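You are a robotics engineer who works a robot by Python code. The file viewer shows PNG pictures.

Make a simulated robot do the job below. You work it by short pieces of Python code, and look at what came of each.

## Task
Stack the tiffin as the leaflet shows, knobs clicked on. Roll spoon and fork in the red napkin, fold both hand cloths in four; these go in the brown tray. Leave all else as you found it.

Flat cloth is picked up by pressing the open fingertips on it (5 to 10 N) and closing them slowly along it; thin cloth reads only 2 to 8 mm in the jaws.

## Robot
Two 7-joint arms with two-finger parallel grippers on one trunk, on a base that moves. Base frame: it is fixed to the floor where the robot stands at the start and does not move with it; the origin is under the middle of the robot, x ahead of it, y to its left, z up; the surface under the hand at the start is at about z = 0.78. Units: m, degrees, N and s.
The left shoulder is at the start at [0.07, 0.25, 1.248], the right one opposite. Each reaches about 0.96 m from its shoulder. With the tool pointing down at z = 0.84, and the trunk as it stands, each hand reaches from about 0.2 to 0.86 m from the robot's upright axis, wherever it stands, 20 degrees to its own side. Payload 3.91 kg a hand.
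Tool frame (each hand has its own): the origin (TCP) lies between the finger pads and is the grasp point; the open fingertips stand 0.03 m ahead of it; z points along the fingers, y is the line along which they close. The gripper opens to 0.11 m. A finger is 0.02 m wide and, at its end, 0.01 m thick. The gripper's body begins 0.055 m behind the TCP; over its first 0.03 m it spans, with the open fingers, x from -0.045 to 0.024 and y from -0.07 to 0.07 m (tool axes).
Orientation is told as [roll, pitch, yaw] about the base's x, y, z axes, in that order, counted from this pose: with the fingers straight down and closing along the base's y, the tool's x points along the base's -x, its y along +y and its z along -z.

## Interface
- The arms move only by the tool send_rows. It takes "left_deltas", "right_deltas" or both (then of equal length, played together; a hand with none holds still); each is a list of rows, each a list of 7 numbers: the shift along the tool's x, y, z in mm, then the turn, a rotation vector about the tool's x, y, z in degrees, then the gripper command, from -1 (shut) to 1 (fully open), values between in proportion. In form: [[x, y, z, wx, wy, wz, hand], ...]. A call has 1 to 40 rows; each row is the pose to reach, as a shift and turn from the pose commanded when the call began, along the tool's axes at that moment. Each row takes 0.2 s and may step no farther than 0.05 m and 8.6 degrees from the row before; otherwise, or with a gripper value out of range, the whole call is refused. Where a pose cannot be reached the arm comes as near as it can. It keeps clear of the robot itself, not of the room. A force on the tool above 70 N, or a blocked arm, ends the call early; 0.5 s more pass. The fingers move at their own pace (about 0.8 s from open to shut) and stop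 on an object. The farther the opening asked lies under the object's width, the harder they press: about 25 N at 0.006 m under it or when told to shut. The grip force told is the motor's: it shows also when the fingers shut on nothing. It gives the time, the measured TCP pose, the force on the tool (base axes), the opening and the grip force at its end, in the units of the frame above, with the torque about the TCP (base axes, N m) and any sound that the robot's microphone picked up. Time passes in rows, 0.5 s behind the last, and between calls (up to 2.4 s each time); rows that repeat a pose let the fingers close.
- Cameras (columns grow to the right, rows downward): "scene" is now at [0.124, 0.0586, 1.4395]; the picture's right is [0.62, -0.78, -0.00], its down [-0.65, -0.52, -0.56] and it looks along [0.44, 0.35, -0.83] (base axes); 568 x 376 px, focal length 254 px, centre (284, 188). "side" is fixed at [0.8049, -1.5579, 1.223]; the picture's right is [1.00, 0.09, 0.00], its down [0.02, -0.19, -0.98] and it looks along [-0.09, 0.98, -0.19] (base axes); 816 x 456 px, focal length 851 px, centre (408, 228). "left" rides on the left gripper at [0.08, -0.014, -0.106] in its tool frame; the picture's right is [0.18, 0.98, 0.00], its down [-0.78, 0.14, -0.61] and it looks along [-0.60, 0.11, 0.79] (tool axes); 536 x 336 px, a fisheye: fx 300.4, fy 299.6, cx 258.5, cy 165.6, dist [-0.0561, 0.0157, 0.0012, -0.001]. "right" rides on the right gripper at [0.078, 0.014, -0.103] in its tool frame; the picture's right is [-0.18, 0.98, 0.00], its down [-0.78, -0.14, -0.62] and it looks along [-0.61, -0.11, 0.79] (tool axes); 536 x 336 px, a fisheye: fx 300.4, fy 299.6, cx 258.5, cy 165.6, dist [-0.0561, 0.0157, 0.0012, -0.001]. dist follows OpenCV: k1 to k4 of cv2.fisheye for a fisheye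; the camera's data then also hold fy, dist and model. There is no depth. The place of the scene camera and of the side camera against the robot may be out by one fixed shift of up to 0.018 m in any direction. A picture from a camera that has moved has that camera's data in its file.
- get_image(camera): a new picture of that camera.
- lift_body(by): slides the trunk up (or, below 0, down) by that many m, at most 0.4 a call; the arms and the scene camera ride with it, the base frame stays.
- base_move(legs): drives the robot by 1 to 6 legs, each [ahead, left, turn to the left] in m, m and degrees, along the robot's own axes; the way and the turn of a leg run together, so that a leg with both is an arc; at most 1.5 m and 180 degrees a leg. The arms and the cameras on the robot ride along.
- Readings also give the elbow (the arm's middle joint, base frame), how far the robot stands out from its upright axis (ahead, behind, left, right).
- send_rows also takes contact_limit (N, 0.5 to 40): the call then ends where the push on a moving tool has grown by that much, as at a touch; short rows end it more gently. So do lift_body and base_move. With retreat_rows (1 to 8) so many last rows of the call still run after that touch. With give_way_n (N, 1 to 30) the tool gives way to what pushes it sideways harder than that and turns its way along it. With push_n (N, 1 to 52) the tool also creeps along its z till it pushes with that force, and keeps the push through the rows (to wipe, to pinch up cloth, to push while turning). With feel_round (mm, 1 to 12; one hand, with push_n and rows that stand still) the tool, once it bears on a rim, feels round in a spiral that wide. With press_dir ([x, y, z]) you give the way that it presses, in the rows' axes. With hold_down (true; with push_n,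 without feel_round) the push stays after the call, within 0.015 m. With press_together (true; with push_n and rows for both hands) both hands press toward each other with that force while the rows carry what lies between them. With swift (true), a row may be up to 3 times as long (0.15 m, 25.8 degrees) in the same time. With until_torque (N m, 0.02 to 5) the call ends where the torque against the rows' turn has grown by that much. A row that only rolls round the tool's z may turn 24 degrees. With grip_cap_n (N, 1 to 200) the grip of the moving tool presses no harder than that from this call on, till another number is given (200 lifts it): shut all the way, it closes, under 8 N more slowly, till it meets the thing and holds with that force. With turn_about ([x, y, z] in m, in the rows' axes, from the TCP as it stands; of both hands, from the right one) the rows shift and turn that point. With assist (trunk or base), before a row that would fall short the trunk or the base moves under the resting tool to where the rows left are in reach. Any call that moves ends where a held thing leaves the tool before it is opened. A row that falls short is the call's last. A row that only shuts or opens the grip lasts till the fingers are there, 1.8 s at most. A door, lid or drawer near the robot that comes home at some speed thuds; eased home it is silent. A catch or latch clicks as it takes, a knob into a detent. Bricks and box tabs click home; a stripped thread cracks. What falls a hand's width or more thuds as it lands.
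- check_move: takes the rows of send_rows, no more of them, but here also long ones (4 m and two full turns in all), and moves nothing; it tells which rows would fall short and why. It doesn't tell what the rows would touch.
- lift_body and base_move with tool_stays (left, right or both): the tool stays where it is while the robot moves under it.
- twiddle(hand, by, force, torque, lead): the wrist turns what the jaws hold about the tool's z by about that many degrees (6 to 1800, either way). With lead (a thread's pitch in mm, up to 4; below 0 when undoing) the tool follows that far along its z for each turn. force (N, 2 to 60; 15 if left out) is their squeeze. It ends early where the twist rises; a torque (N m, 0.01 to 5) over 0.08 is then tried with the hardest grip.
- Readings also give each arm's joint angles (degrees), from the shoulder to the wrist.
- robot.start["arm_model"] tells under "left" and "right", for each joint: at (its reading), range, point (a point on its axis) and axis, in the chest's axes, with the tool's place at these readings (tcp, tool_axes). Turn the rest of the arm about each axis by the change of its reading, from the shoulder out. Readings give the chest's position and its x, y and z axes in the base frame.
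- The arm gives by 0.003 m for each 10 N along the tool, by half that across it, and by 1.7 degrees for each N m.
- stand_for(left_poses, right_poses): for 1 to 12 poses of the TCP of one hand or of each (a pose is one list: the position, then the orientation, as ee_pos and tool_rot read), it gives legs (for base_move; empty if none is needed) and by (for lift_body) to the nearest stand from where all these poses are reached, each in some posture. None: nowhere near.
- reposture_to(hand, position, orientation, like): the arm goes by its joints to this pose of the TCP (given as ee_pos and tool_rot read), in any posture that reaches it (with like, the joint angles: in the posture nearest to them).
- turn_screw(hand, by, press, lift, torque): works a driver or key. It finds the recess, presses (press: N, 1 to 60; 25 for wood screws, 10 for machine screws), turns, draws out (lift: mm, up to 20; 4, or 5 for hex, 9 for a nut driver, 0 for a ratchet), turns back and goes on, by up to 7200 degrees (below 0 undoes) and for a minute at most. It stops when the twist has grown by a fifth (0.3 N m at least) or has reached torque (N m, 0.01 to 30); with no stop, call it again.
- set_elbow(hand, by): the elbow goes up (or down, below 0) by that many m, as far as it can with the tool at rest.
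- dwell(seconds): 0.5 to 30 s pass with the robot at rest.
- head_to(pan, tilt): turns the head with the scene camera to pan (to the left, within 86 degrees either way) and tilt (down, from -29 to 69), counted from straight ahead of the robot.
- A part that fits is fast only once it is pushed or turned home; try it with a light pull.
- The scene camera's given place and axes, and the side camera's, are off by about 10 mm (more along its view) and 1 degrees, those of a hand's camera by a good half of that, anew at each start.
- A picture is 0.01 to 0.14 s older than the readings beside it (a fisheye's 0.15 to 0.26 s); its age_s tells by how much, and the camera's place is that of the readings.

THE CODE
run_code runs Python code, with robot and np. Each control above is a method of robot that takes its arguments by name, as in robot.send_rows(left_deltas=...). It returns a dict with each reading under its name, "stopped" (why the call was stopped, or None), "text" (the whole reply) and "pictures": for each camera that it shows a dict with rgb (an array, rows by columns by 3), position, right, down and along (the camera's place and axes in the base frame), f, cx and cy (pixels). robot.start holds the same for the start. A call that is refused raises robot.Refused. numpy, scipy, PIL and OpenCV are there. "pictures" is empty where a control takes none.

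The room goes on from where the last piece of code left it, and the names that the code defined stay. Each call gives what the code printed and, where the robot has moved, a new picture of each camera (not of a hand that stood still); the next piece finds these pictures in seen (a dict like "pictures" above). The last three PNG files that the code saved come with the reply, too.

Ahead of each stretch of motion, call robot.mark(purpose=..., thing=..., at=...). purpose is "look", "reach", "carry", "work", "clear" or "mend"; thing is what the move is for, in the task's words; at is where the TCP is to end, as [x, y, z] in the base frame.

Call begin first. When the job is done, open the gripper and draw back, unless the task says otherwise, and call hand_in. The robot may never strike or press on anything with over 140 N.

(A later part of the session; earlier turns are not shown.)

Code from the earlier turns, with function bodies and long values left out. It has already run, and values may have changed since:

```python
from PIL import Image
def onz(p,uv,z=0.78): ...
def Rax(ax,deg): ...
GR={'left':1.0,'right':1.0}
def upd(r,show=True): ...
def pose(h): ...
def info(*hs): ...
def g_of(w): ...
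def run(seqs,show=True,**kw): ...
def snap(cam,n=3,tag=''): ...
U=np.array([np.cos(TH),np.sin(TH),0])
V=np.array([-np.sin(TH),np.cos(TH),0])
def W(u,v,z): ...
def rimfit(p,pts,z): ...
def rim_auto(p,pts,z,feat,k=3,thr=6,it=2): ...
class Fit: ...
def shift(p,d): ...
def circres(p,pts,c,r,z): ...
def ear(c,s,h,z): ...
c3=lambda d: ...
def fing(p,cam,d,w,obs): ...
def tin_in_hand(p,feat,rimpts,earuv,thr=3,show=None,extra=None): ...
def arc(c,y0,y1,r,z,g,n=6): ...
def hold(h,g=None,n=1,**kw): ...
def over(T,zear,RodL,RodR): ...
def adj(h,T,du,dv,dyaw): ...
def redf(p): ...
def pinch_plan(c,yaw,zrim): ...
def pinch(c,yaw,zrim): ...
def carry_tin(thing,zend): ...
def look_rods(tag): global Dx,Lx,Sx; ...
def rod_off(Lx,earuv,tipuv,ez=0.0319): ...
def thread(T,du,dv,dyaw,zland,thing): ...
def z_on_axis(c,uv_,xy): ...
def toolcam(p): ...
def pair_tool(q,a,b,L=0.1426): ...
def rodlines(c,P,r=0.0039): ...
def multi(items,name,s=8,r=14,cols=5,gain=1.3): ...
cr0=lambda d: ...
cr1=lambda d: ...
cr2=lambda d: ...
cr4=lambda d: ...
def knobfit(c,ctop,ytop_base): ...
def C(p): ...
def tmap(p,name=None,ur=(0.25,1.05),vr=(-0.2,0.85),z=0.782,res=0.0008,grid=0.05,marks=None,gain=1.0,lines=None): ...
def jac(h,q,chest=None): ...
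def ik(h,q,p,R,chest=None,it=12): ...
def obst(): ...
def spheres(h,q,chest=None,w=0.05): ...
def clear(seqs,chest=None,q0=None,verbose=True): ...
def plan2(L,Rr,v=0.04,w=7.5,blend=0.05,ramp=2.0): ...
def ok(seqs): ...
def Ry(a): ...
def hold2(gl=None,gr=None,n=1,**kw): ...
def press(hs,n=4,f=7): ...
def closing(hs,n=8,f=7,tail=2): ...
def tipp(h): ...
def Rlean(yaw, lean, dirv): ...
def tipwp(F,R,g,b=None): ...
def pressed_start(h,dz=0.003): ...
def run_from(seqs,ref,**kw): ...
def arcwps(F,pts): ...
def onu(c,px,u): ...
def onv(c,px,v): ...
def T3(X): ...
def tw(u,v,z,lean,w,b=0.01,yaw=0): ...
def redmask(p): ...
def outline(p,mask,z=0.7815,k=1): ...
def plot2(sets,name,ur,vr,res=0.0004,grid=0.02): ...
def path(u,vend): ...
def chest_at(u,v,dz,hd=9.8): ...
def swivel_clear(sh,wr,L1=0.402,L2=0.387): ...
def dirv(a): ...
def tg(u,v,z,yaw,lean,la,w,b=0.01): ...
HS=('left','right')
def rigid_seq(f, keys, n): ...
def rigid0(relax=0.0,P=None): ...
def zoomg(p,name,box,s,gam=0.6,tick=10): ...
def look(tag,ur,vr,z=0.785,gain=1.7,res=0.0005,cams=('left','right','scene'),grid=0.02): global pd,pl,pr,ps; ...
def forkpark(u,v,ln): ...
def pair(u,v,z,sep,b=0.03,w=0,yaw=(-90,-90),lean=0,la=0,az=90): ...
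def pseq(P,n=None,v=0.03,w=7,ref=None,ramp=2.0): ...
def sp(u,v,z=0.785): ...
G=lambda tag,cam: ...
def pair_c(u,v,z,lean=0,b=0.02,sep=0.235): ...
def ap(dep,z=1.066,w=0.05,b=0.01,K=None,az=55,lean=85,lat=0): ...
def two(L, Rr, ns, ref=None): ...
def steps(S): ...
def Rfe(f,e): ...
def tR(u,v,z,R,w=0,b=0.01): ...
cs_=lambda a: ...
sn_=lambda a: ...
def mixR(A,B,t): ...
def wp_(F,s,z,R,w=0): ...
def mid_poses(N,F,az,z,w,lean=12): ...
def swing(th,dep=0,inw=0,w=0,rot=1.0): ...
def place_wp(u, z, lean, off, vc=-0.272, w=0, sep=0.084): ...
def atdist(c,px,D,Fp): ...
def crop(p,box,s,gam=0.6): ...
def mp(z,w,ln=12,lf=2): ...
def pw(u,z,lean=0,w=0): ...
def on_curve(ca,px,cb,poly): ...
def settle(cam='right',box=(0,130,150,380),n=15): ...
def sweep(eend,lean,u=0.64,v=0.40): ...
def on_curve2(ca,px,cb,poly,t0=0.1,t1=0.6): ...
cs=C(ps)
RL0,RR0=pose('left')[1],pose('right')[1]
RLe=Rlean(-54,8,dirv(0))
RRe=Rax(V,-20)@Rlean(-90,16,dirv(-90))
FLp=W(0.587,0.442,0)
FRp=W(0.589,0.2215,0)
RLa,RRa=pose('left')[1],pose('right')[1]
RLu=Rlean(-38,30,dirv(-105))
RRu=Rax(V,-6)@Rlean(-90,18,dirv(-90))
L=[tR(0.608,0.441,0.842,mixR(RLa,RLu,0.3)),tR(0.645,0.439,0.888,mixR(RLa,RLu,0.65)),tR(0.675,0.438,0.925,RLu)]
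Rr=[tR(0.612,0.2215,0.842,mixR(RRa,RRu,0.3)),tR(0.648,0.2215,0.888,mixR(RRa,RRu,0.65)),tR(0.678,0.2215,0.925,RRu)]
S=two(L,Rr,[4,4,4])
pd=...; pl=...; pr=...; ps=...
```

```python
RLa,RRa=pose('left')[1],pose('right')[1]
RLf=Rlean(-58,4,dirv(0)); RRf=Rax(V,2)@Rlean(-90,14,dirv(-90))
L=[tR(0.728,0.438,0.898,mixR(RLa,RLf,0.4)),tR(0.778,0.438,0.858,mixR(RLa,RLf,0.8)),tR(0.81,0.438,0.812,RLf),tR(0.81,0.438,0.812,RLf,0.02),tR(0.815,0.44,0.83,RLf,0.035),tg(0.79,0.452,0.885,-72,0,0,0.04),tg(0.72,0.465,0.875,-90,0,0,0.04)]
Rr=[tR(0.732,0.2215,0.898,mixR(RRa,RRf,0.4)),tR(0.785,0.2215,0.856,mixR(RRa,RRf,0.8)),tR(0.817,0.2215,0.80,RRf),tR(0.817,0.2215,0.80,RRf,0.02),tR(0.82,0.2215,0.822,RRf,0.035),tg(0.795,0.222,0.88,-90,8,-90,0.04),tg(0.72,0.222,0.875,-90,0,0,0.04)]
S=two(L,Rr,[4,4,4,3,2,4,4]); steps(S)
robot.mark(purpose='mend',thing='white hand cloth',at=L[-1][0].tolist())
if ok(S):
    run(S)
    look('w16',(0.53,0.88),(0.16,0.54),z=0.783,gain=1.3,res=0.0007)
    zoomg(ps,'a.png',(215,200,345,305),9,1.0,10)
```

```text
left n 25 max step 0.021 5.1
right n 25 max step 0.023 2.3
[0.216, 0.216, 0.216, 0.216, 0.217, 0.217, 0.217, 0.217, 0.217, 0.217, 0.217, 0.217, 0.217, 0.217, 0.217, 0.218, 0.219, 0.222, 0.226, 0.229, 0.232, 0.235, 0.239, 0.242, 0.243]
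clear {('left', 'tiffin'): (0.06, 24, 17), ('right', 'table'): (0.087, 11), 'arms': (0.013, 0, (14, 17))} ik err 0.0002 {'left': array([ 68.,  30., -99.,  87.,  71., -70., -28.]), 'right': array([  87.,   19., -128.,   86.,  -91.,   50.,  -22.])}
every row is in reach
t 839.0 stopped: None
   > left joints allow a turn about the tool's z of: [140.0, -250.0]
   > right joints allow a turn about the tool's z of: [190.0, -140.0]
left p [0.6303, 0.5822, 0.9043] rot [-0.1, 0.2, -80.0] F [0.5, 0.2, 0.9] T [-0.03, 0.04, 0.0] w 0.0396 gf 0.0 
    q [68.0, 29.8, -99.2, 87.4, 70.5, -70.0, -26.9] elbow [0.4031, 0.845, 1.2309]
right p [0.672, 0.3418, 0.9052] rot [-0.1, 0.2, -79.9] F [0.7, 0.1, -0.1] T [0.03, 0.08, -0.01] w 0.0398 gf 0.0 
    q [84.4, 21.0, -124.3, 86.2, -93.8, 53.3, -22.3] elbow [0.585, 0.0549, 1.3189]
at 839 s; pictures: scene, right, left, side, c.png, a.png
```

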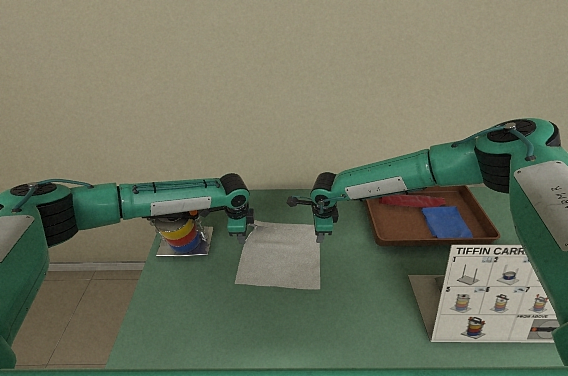

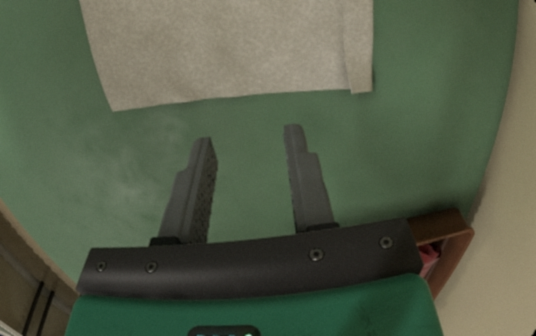

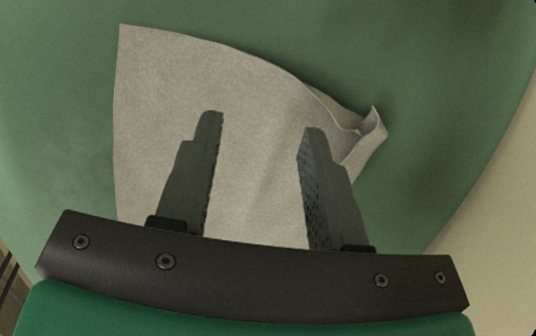

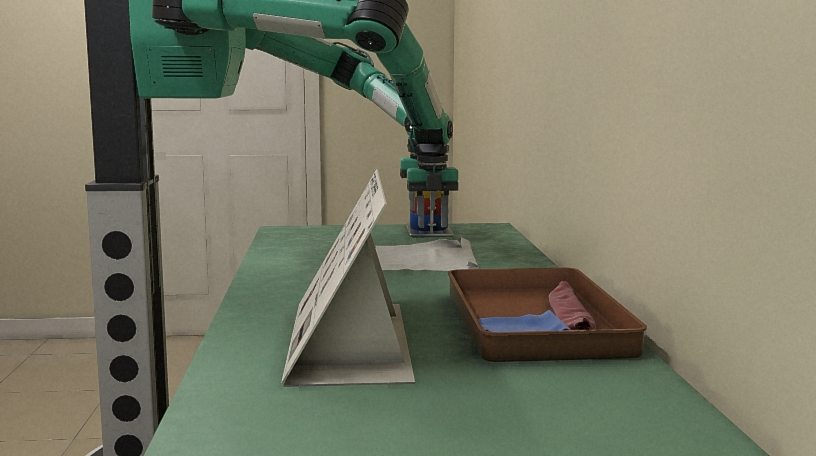

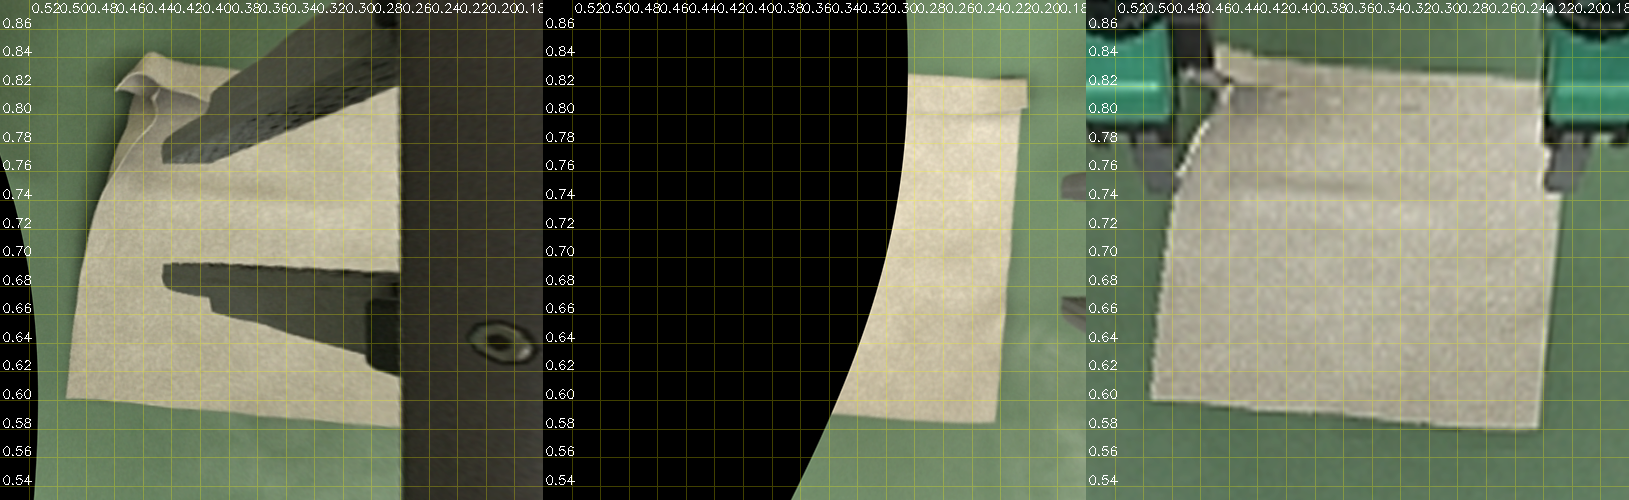

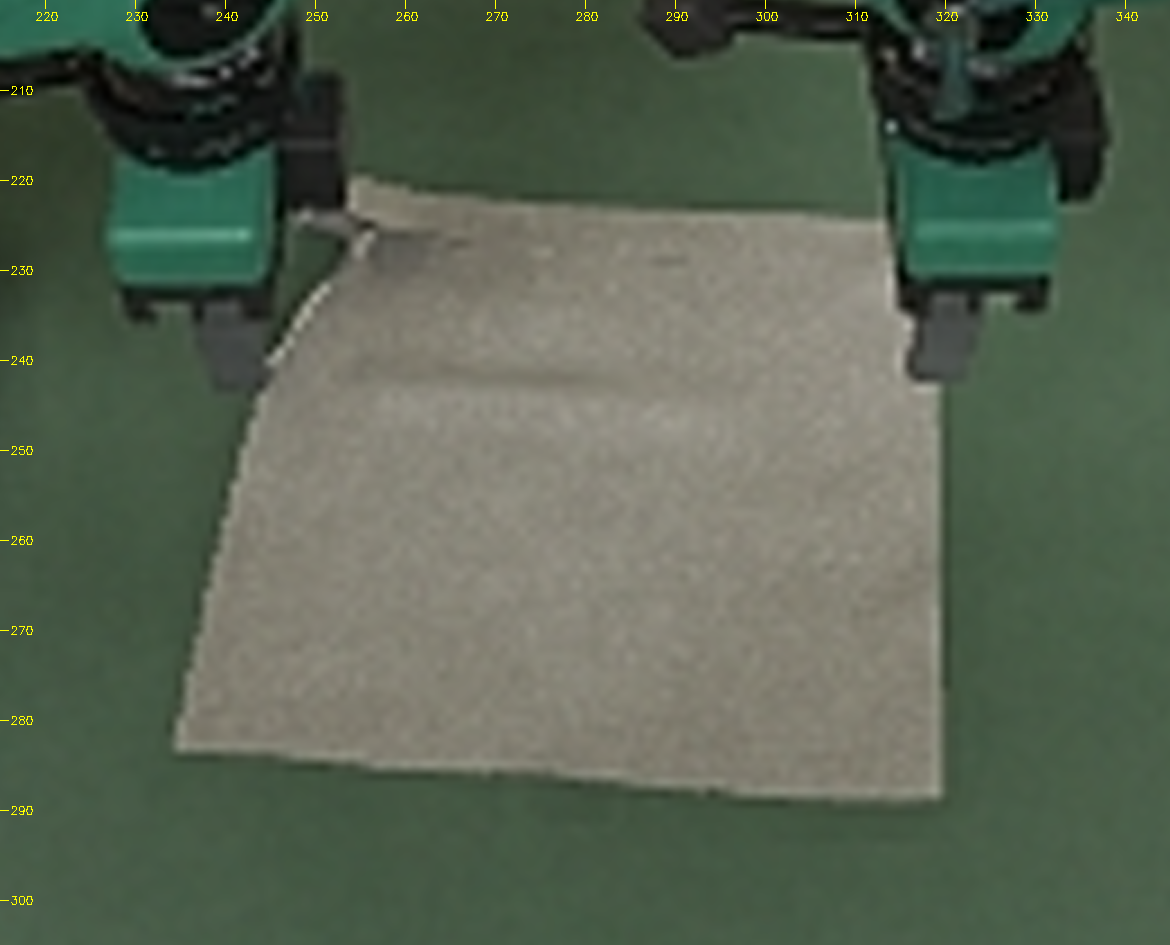

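```python
pl=snap('left',6,'w16'); pr=snap('right',6,'w16'); pd=snap('side',8,'w16')
zoomg(pl,'a.png',(290,75,410,185),10,0.9,10); zoomg(pr,'b.png',(300,0,400,110),9,1.0,10); zoomg(pd,'c.png',(410,222,490,280),14,1.0,5)
```

```text
at 839 s; pictures: a.png, b.png, c.png
```

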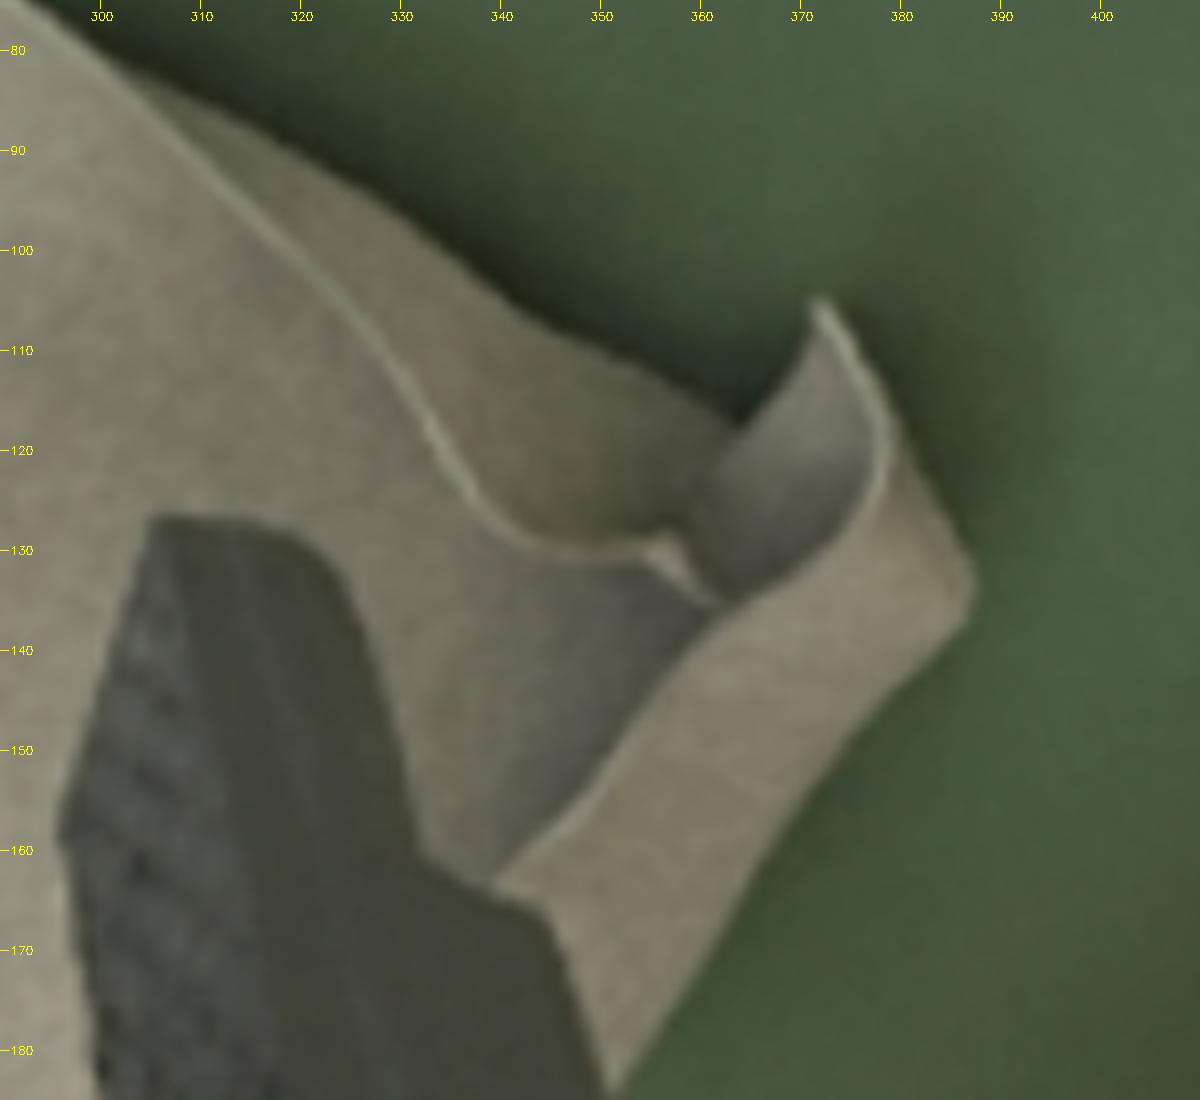

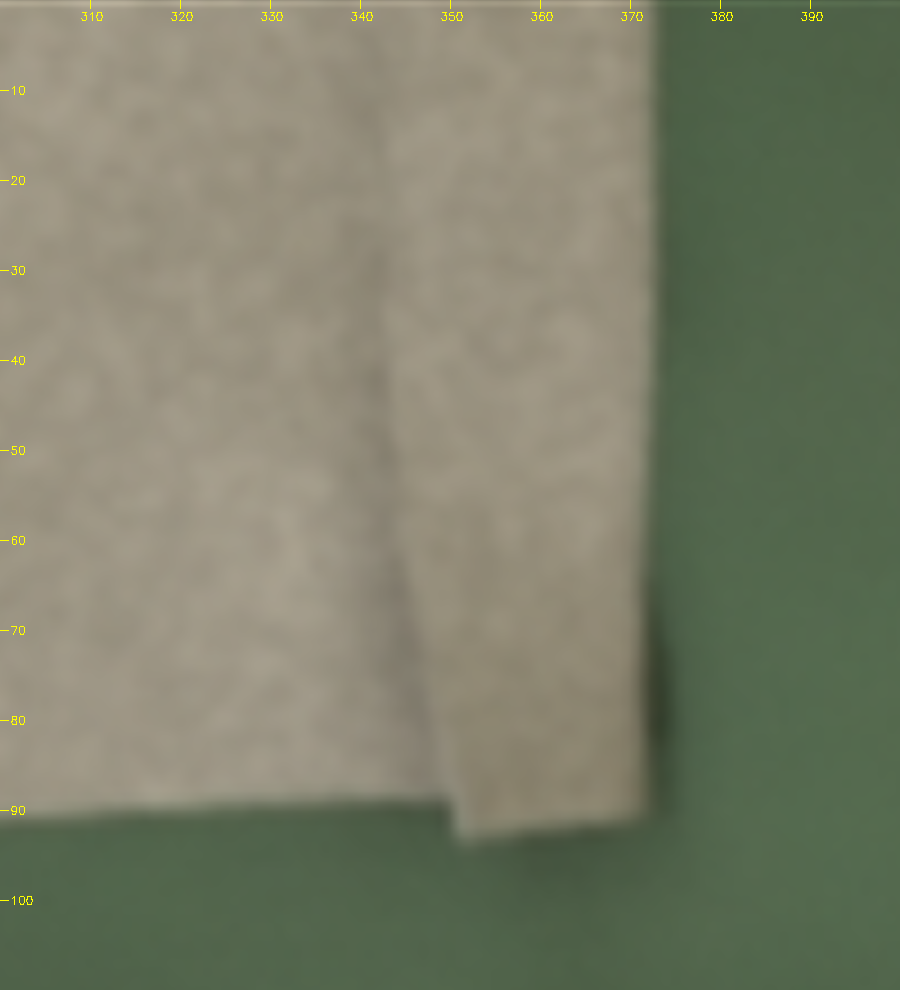

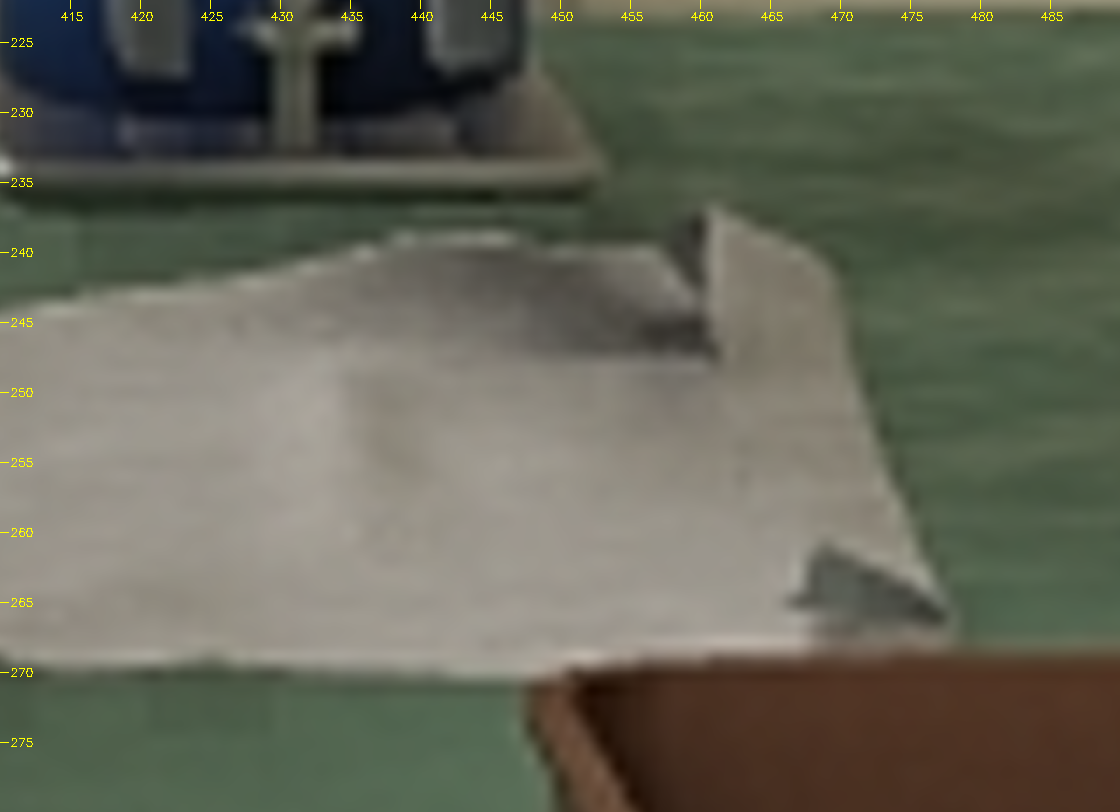

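```python
L=[tg(0.755,0.40,0.83,-115,8,-150,0.015),tg(0.78,0.40,0.7885,-130,12,-150,0.012),tg(0.83,0.443,0.787,-130,14,-150,0.012),tg(0.882,0.486,0.787,-130,16,-150,0.012),tg(0.86,0.48,0.84,-120,12,-150,0.03),tg(0.745,0.47,0.87,-95,2,-150,0.04)]
Rr=[tg(0.755,0.238,0.83,-90,10,-130,0.015),tg(0.775,0.24,0.7875,-90,14,-130,0.0),tg(0.82,0.232,0.786,-90,15,-135,0.0),tg(0.868,0.222,0.786,-90,16,-140,0.0),tg(0.85,0.222,0.84,-90,12,-140,0.03),tg(0.725,0.228,0.87,-95,2,-140,0.04)]
S=two(L,Rr,[5,4,5,5,3,5]); steps(S); print(ok(S))
```

```text
left n 27 max step 0.029 6.3
right n 27 max step 0.032 2.7
[0.237, 0.218, 0.195, 0.177, 0.165, 0.161, 0.159, 0.159, 0.16, 0.163, 0.172, 0.185, 0.199, 0.212, 0.225, 0.24, 0.253, 0.262, 0.264, 0.262, 0.259, 0.256, 0.253, 0.25, 0.247, 0.244, 0.243]
clear {('left', 'tiffin'): (0.048, 26, 17), ('left', 'table'): (0.073, 17), ('right', 'table'): (0.07, 16), 'arms': (0.028, 7, (15, 17))} ik err 0.0002 {'left': array([  69.,   28., -101.,   83.,   71.,  -68.,  -34.]), 'right': array([  84.,   20., -124.,   85.,  -95.,   51.,  -16.])}
every row is in reach
True
at 839 s; pictures: scene, side
```

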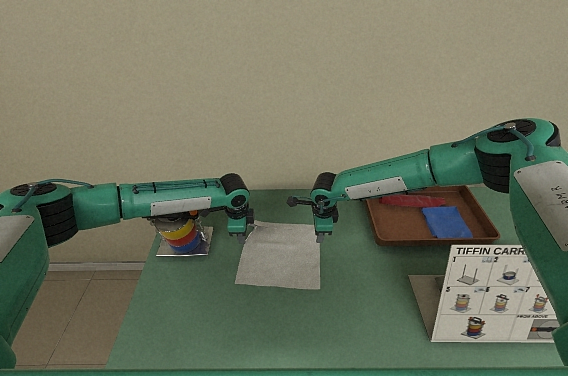

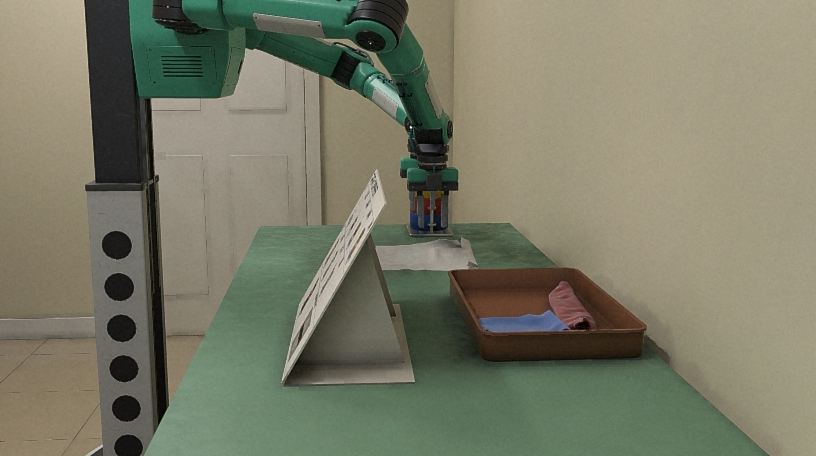

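```python
L[-1]=tg(0.735,0.462,0.87,-98,3,-150,0.04)
Rr=[tg(0.752,0.226,0.83,-90,6,-100,0.015),tg(0.772,0.223,0.7855,-90,6,-100,0.0),tg(0.815,0.219,0.7845,-90,6,-110,0.0),tg(0.862,0.214,0.7855,-90,12,-150,0.0),tg(0.845,0.216,0.84,-90,10,-150,0.03),tg(0.725,0.228,0.87,-95,2,-140,0.04)]
S=two(L,Rr,[5,4,5,5,3,5]); steps(S)
robot.mark(purpose='mend',thing='white hand cloth far edge',at=L[3][0].tolist())
if ok(S):
    run(S)
    look('w17',(0.55,0.92),(0.16,0.54),z=0.783,gain=1.3,res=0.0007)
    zoomg(ps,'a.png',(215,200,345,305),9,1.0,10); zoomg(pd,'b.png',(390,222,500,280),10,1.0,5)
```

```text
left n 27 max step 0.032 6.1
right n 27 max step 0.031 2.5
[0.238, 0.221, 0.201, 0.185, 0.176, 0.174, 0.174, 0.175, 0.177, 0.18, 0.188, 0.2, 0.213, 0.225, 0.237, 0.251, 0.263, 0.271, 0.272, 0.27, 0.266, 0.262, 0.256, 0.25, 0.243, 0.236, 0.234]
clear {('left', 'tiffin'): (0.056, 25, 17), ('left', 'table'): (0.073, 17), ('right', 'table'): (0.073, 17), 'arms': (0.034, 8, (22, 17))} ik err 0.0002 {'left': array([  69.,   28., -102.,   85.,   69.,  -68.,  -34.]), 'right': array([  84.,   20., -125.,   85.,  -95.,   51.,  -16.])}
every row is in reach
t 844.8 stopped: None
   > left joints allow a turn about the tool's z of: [140.0, -260.0]
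   > right joints allow a turn about the tool's z of: [190.0, -150.0]
left p [0.6445, 0.579, 0.8999] rot [2.4, 2.1, -88.0] F [0.8, 0.1, 0.7] T [-0.01, 0.1, 0.0] w 0.0396 gf 0.0 
    q [69.1, 27.8, -101.2, 85.5, 68.3, -68.6, -33.4] elbow [0.4132, 0.834, 1.2351]
right p [0.6751, 0.3472, 0.8992] rot [1.3, 1.5, -85.3] F [0.6, 0.2, 0.3] T [0.02, 0.07, -0.01] w 0.0396 gf 0.1 
    q [83.4, 20.9, -123.8, 85.7, -95.8, 51.7, -16.1] elbow [0.5838, 0.0551, 1.3131]
at 845 s; pictures: scene, right, left, side, c.png, a.png, b.png
```

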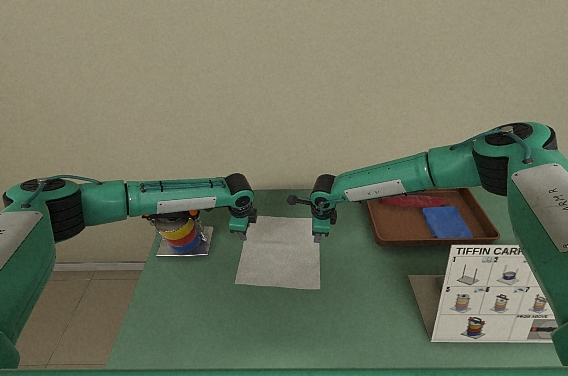

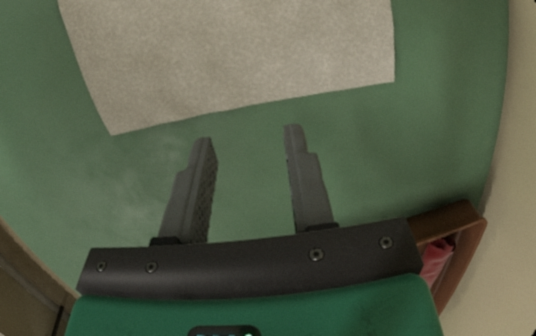

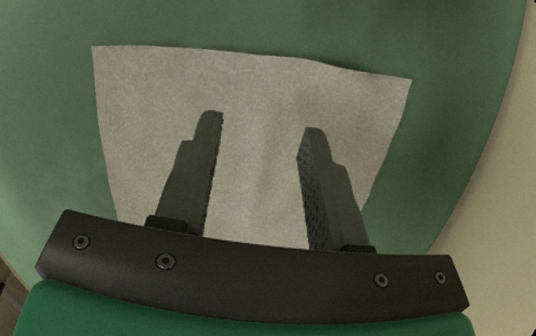

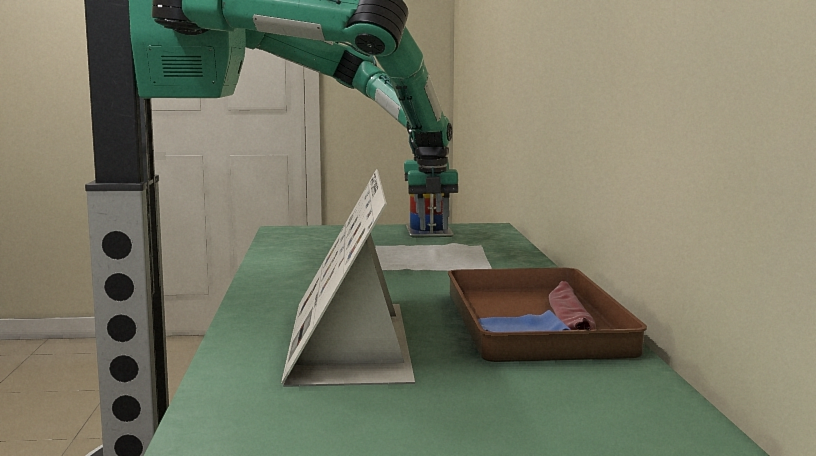

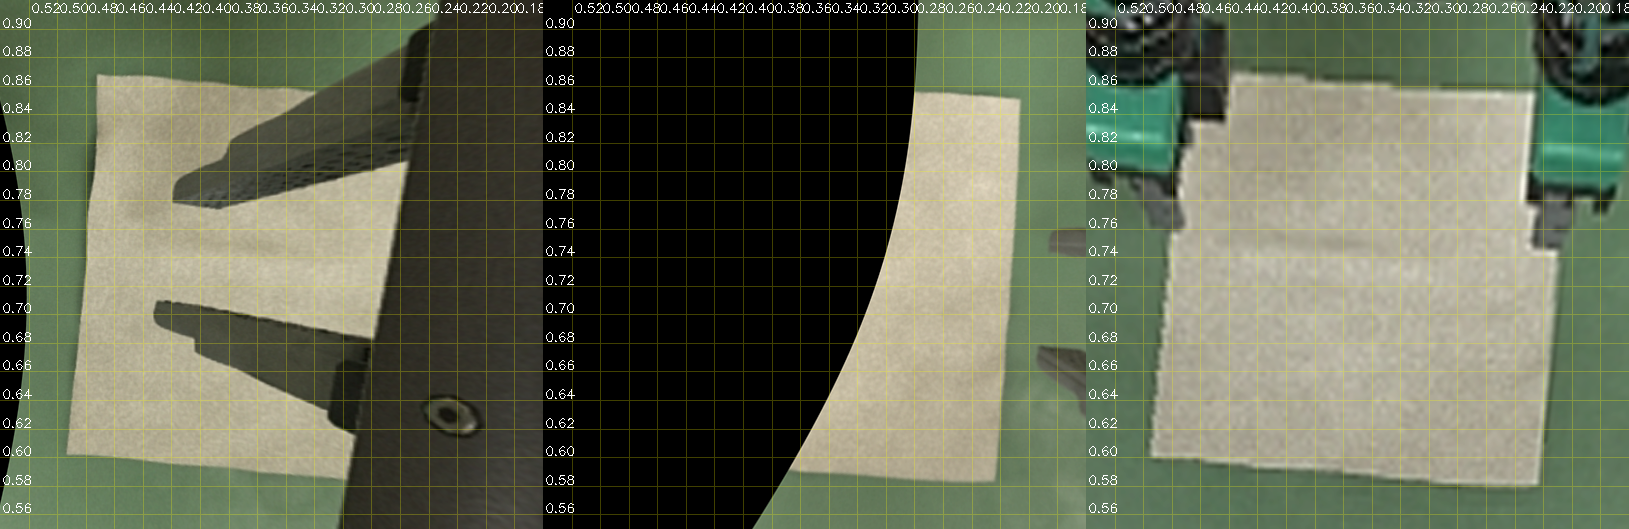

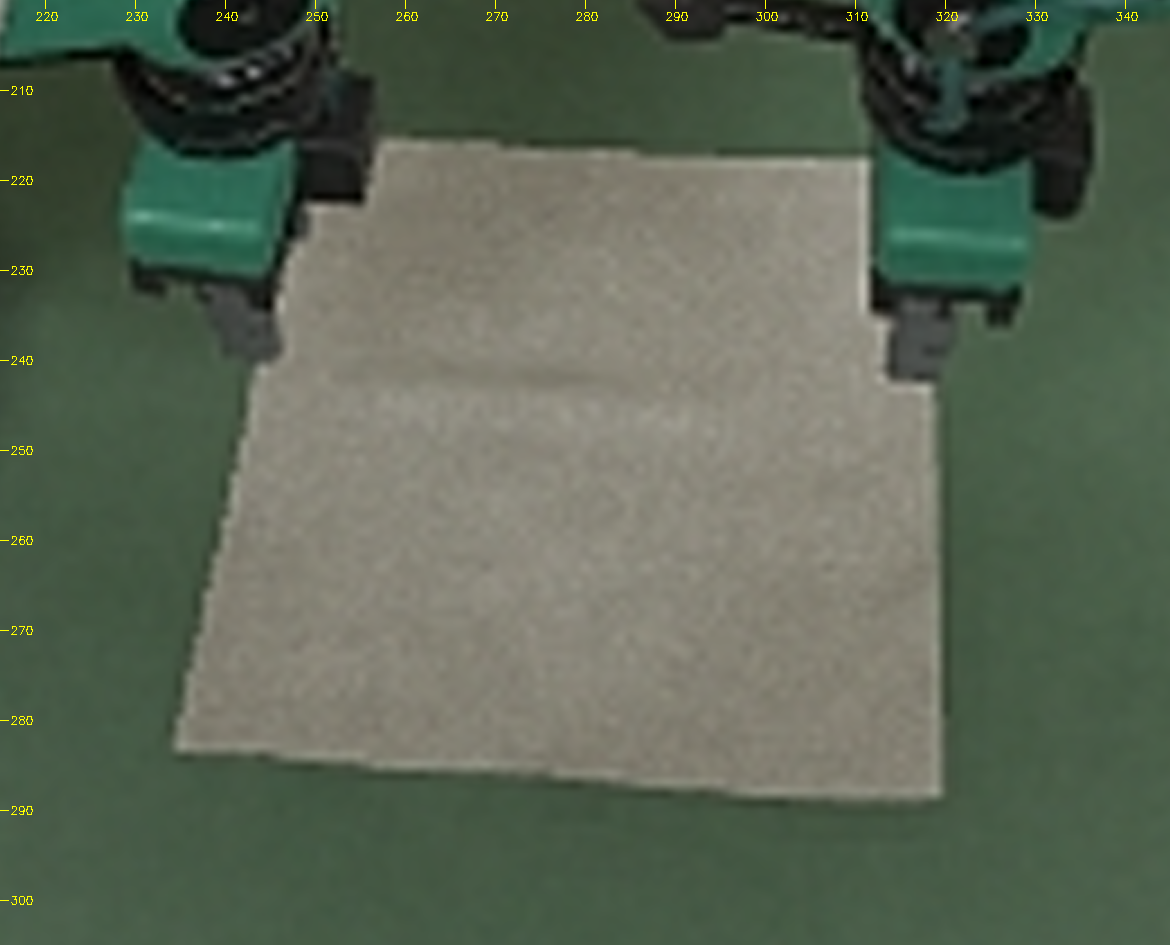

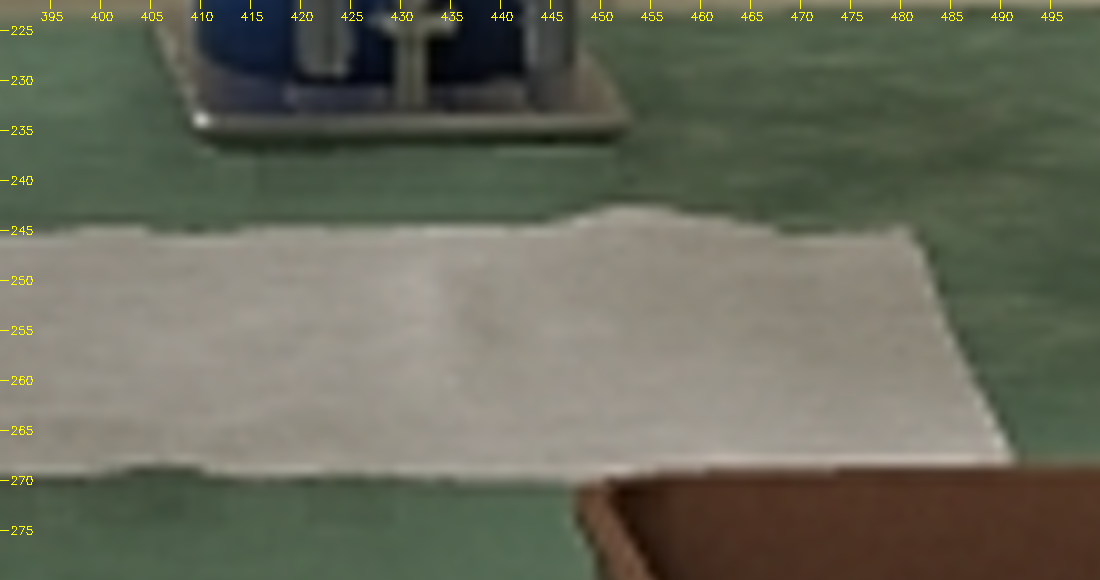

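```python
cl,cr=C(pl),C(pr)
NL,FL=onz(cl,(92,45.5),0.782),onz(cl,(412,80),0.782); NR,FR=onz(cr,(111,135),0.782),onz(cr,(395,82),0.782)
print(T3(NL),T3(FL),T3(NR),T3(FR))
ML,MR=(NL+FL)/2,(NR+FR)/2; a=(MR-ML)/np.linalg.norm(MR-ML); yaw=np.degrees(np.arctan2(a@V,a@U)); fw=dirv(yaw+90)
PL=T3(ML+a*0.015+fw*0.003); PR=T3(MR-a*0.015+fw*0.003); print(PL,PR,yaw,np.linalg.norm(PL-PR))
L=[tg(PL[0],PL[1],0.81,yaw,0,0,0.036),tg(PL[0],PL[1],0.784,yaw,0,0,0.036)]
Rr=[tg(PR[0],PR[1],0.81,yaw,0,0,0.036),tg(PR[0],PR[1],0.783,yaw,0,0,0.036)]
S=two(L,Rr,[4,3]); steps(S)
robot.mark(purpose='reach',thing='white hand cloth middle line',at=Rr[-1][0].tolist())
if ok(S):
    run(S)
    robot.mark(purpose='work',thing='white hand cloth middle line',at=Rr[-1][0].tolist())
    press(['left','right'],4,6)
    rows=[[0,0,0,0,0,0,g_of(w)] for w in (0.029,0.022,0.015)]+[[0,0,0,0,0,0,-1]]*4
    r=upd(robot.send_rows(left_deltas=rows,right_deltas=rows,push_n=6,grip_cap_n=22)); GR['left']=GR['right']=-1; info()
    pl=snap('left',2,'w18'); pr=snap('right',2,'w18')
    Image.fromarray(np.hstack([crop(pl,(170,60,370,200),3,0.9),crop(pr,(150,70,350,210),3,0.9)])).save('a.png')
```

```text
[0.6028 0.4935 0.782 ] [0.8692 0.4713 0.782 ] [0.5834 0.224  0.782 ] [0.8524 0.2049 0.782 ]
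[0.738  0.4672 0.782 ] [0.7219 0.2292 0.782 ] -93.86504473457349 0.23854393725265793
left n 7 max step 0.021 1.9
right n 7 max step 0.021 0.9
[0.235, 0.236, 0.238, 0.239, 0.239, 0.239, 0.239]
clear {('left', 'tiffin'): (0.037, 6, 17), ('left', 'table'): (0.081, 6), ('right', 'table'): (0.08, 6), 'arms': (0.086, 0, (19, 17))} ik err 0.0001 {'left': array([  62.,   24., -101.,   72.,   70.,  -61.,  -38.]), 'right': array([  74.,   16., -125.,   73.,  -96.,   49.,  -22.])}
every row is in reach
t 847.2 stopped: None
   > left joints allow a turn about the tool's z of: [130.0, -220.0]
   > right joints allow a turn about the tool's z of: [190.0, -150.0]
left p [0.6477, 0.5861, 0.8145] rot [0.0, -0.5, -84.0] F [0.6, 0.3, 1.3] T [-0.04, 0.07, 0.0] w 0.0364 gf 0.0 
    q [62.2, 23.9, -101.7, 72.5, 70.3, -61.1, -37.4] elbow [0.4081, 0.8081, 1.189]
right p [0.6724, 0.3478, 0.8139] rot [0.1, 0.1, -84.3] F [0.4, -0.3, 0.1] T [0.08, 0.05, -0.01] w 0.0366 gf 0.0 
    q [75.0, 16.0, -125.8, 74.1, -95.7, 47.9, -20.8] elbow [0.5761, 0.0868, 1.255]
t 848.7 stopped: None
   > left joints allow a turn about the tool's z of: [130.0, -220.0]
   > right joints allow a turn about the tool's z of: [200.0, -150.0]
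left p [0.6474, 0.5862, 0.8094] rot [0.0, -0.5, -84.0] F [0.6, 0.4, 0.9] T [-0.05, 0.06, 0.0] w 0.0336 gf 0.1 
    q [61.7, 23.7, -101.7, 71.7, 70.3, -60.7, -37.8] elbow [0.408, 0.806, 1.187]
right p [0.6727, 0.3489, 0.8073] rot [-0.1, -0.4, -84.3] F [0.4, -0.5, 7.3] T [0.02, 0.16, 0.0] w 0.0356 gf 0.1 
    q [74.1, 15.2, -125.7, 72.6, -95.4, 48.2, -21.5] elbow [0.574, 0.092, 1.2489]
t 855.7 stopped: None
   > left joints allow a turn about the tool's z of: [130.0, -220.0]
   > right joints allow a turn about the tool's z of: [200.0, -150.0]
left p [0.6479, 0.5856, 0.8084] rot [0.3, -0.1, -83.9] F [-0.5, 0.2, 7.2] T [-0.01, 0.07, 0.0] w 0.0 gf 9.2 
    q [61.5, 23.3, -101.6, 71.3, 69.7, -60.8, -37.5] elbow [0.408, 0.8041, 1.185]
right p [0.6727, 0.3484, 0.8074] rot [-0.1, -0.1, -84.1] F [-0.7, 0.0, 6.5] T [0.1, 0.09, -0.02] w 0.0024 gf 24.9 
    q [74.0, 15.4, -125.5, 72.4, -95.3, 48.1, -22.2] elbow [0.5738, 0.0901, 1.2492]
at 856 s; pictures: scene, right, left, side, a.png
```

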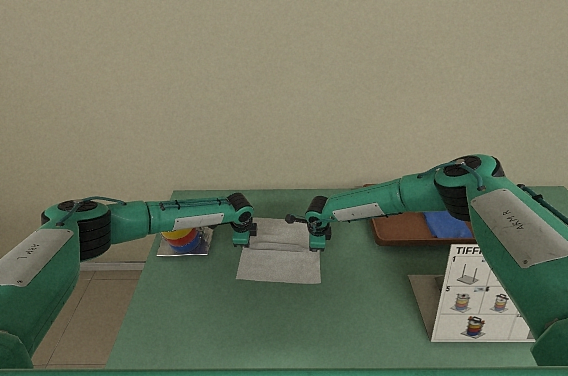

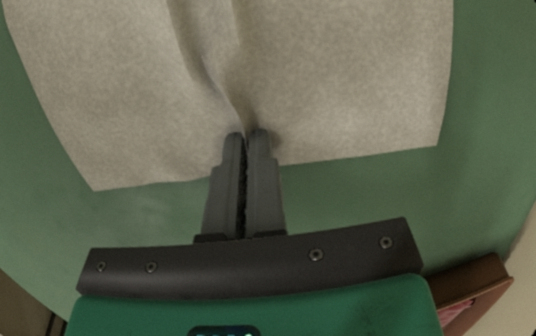

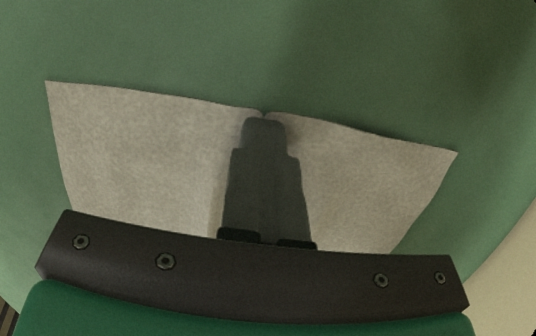

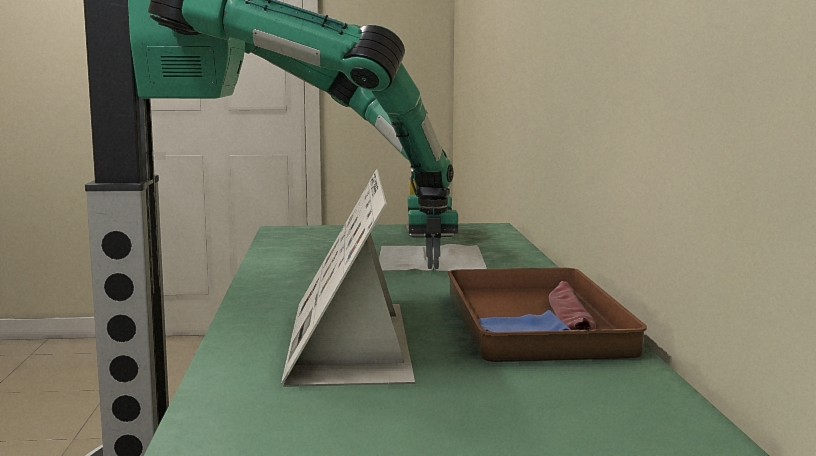

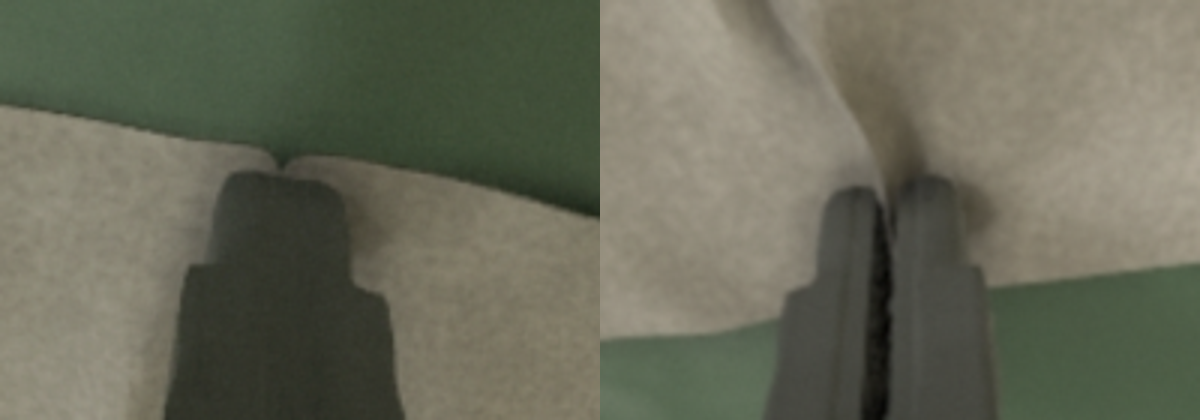

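```python
look('w18',(0.56,0.90),(0.16,0.54),z=0.783,gain=1.3,res=0.0007)
cl,cr=C(pl),C(pr)
a,b=onz(cl,(46,81),0.782),onz(cl,(458,152),0.782); print(T3(a),T3(b),np.linalg.norm(a-b),T3(tipp('left')))
a,b=onz(cr,(93,190),0.782),onz(cr,(438,146),0.782); print(T3(a),T3(b),np.linalg.norm(a-b),T3(tipp('right')))
zoomg(pl,'a.png',(200,90,330,250),7,0.7,10); zoomg(ps,'b.png',(225,205,335,295),10,1.0,10)
```

```text
[0.619 0.492 0.782] [0.8584 0.4743 0.782 ] 0.2400229350999791 [0.7383 0.4667 0.7784]
[0.6045 0.2221 0.782 ] [0.8408 0.2032 0.782 ] 0.2370856842743616 [0.7221 0.2288 0.7774]
at 856 s; pictures: c.png, a.png, b.png
```

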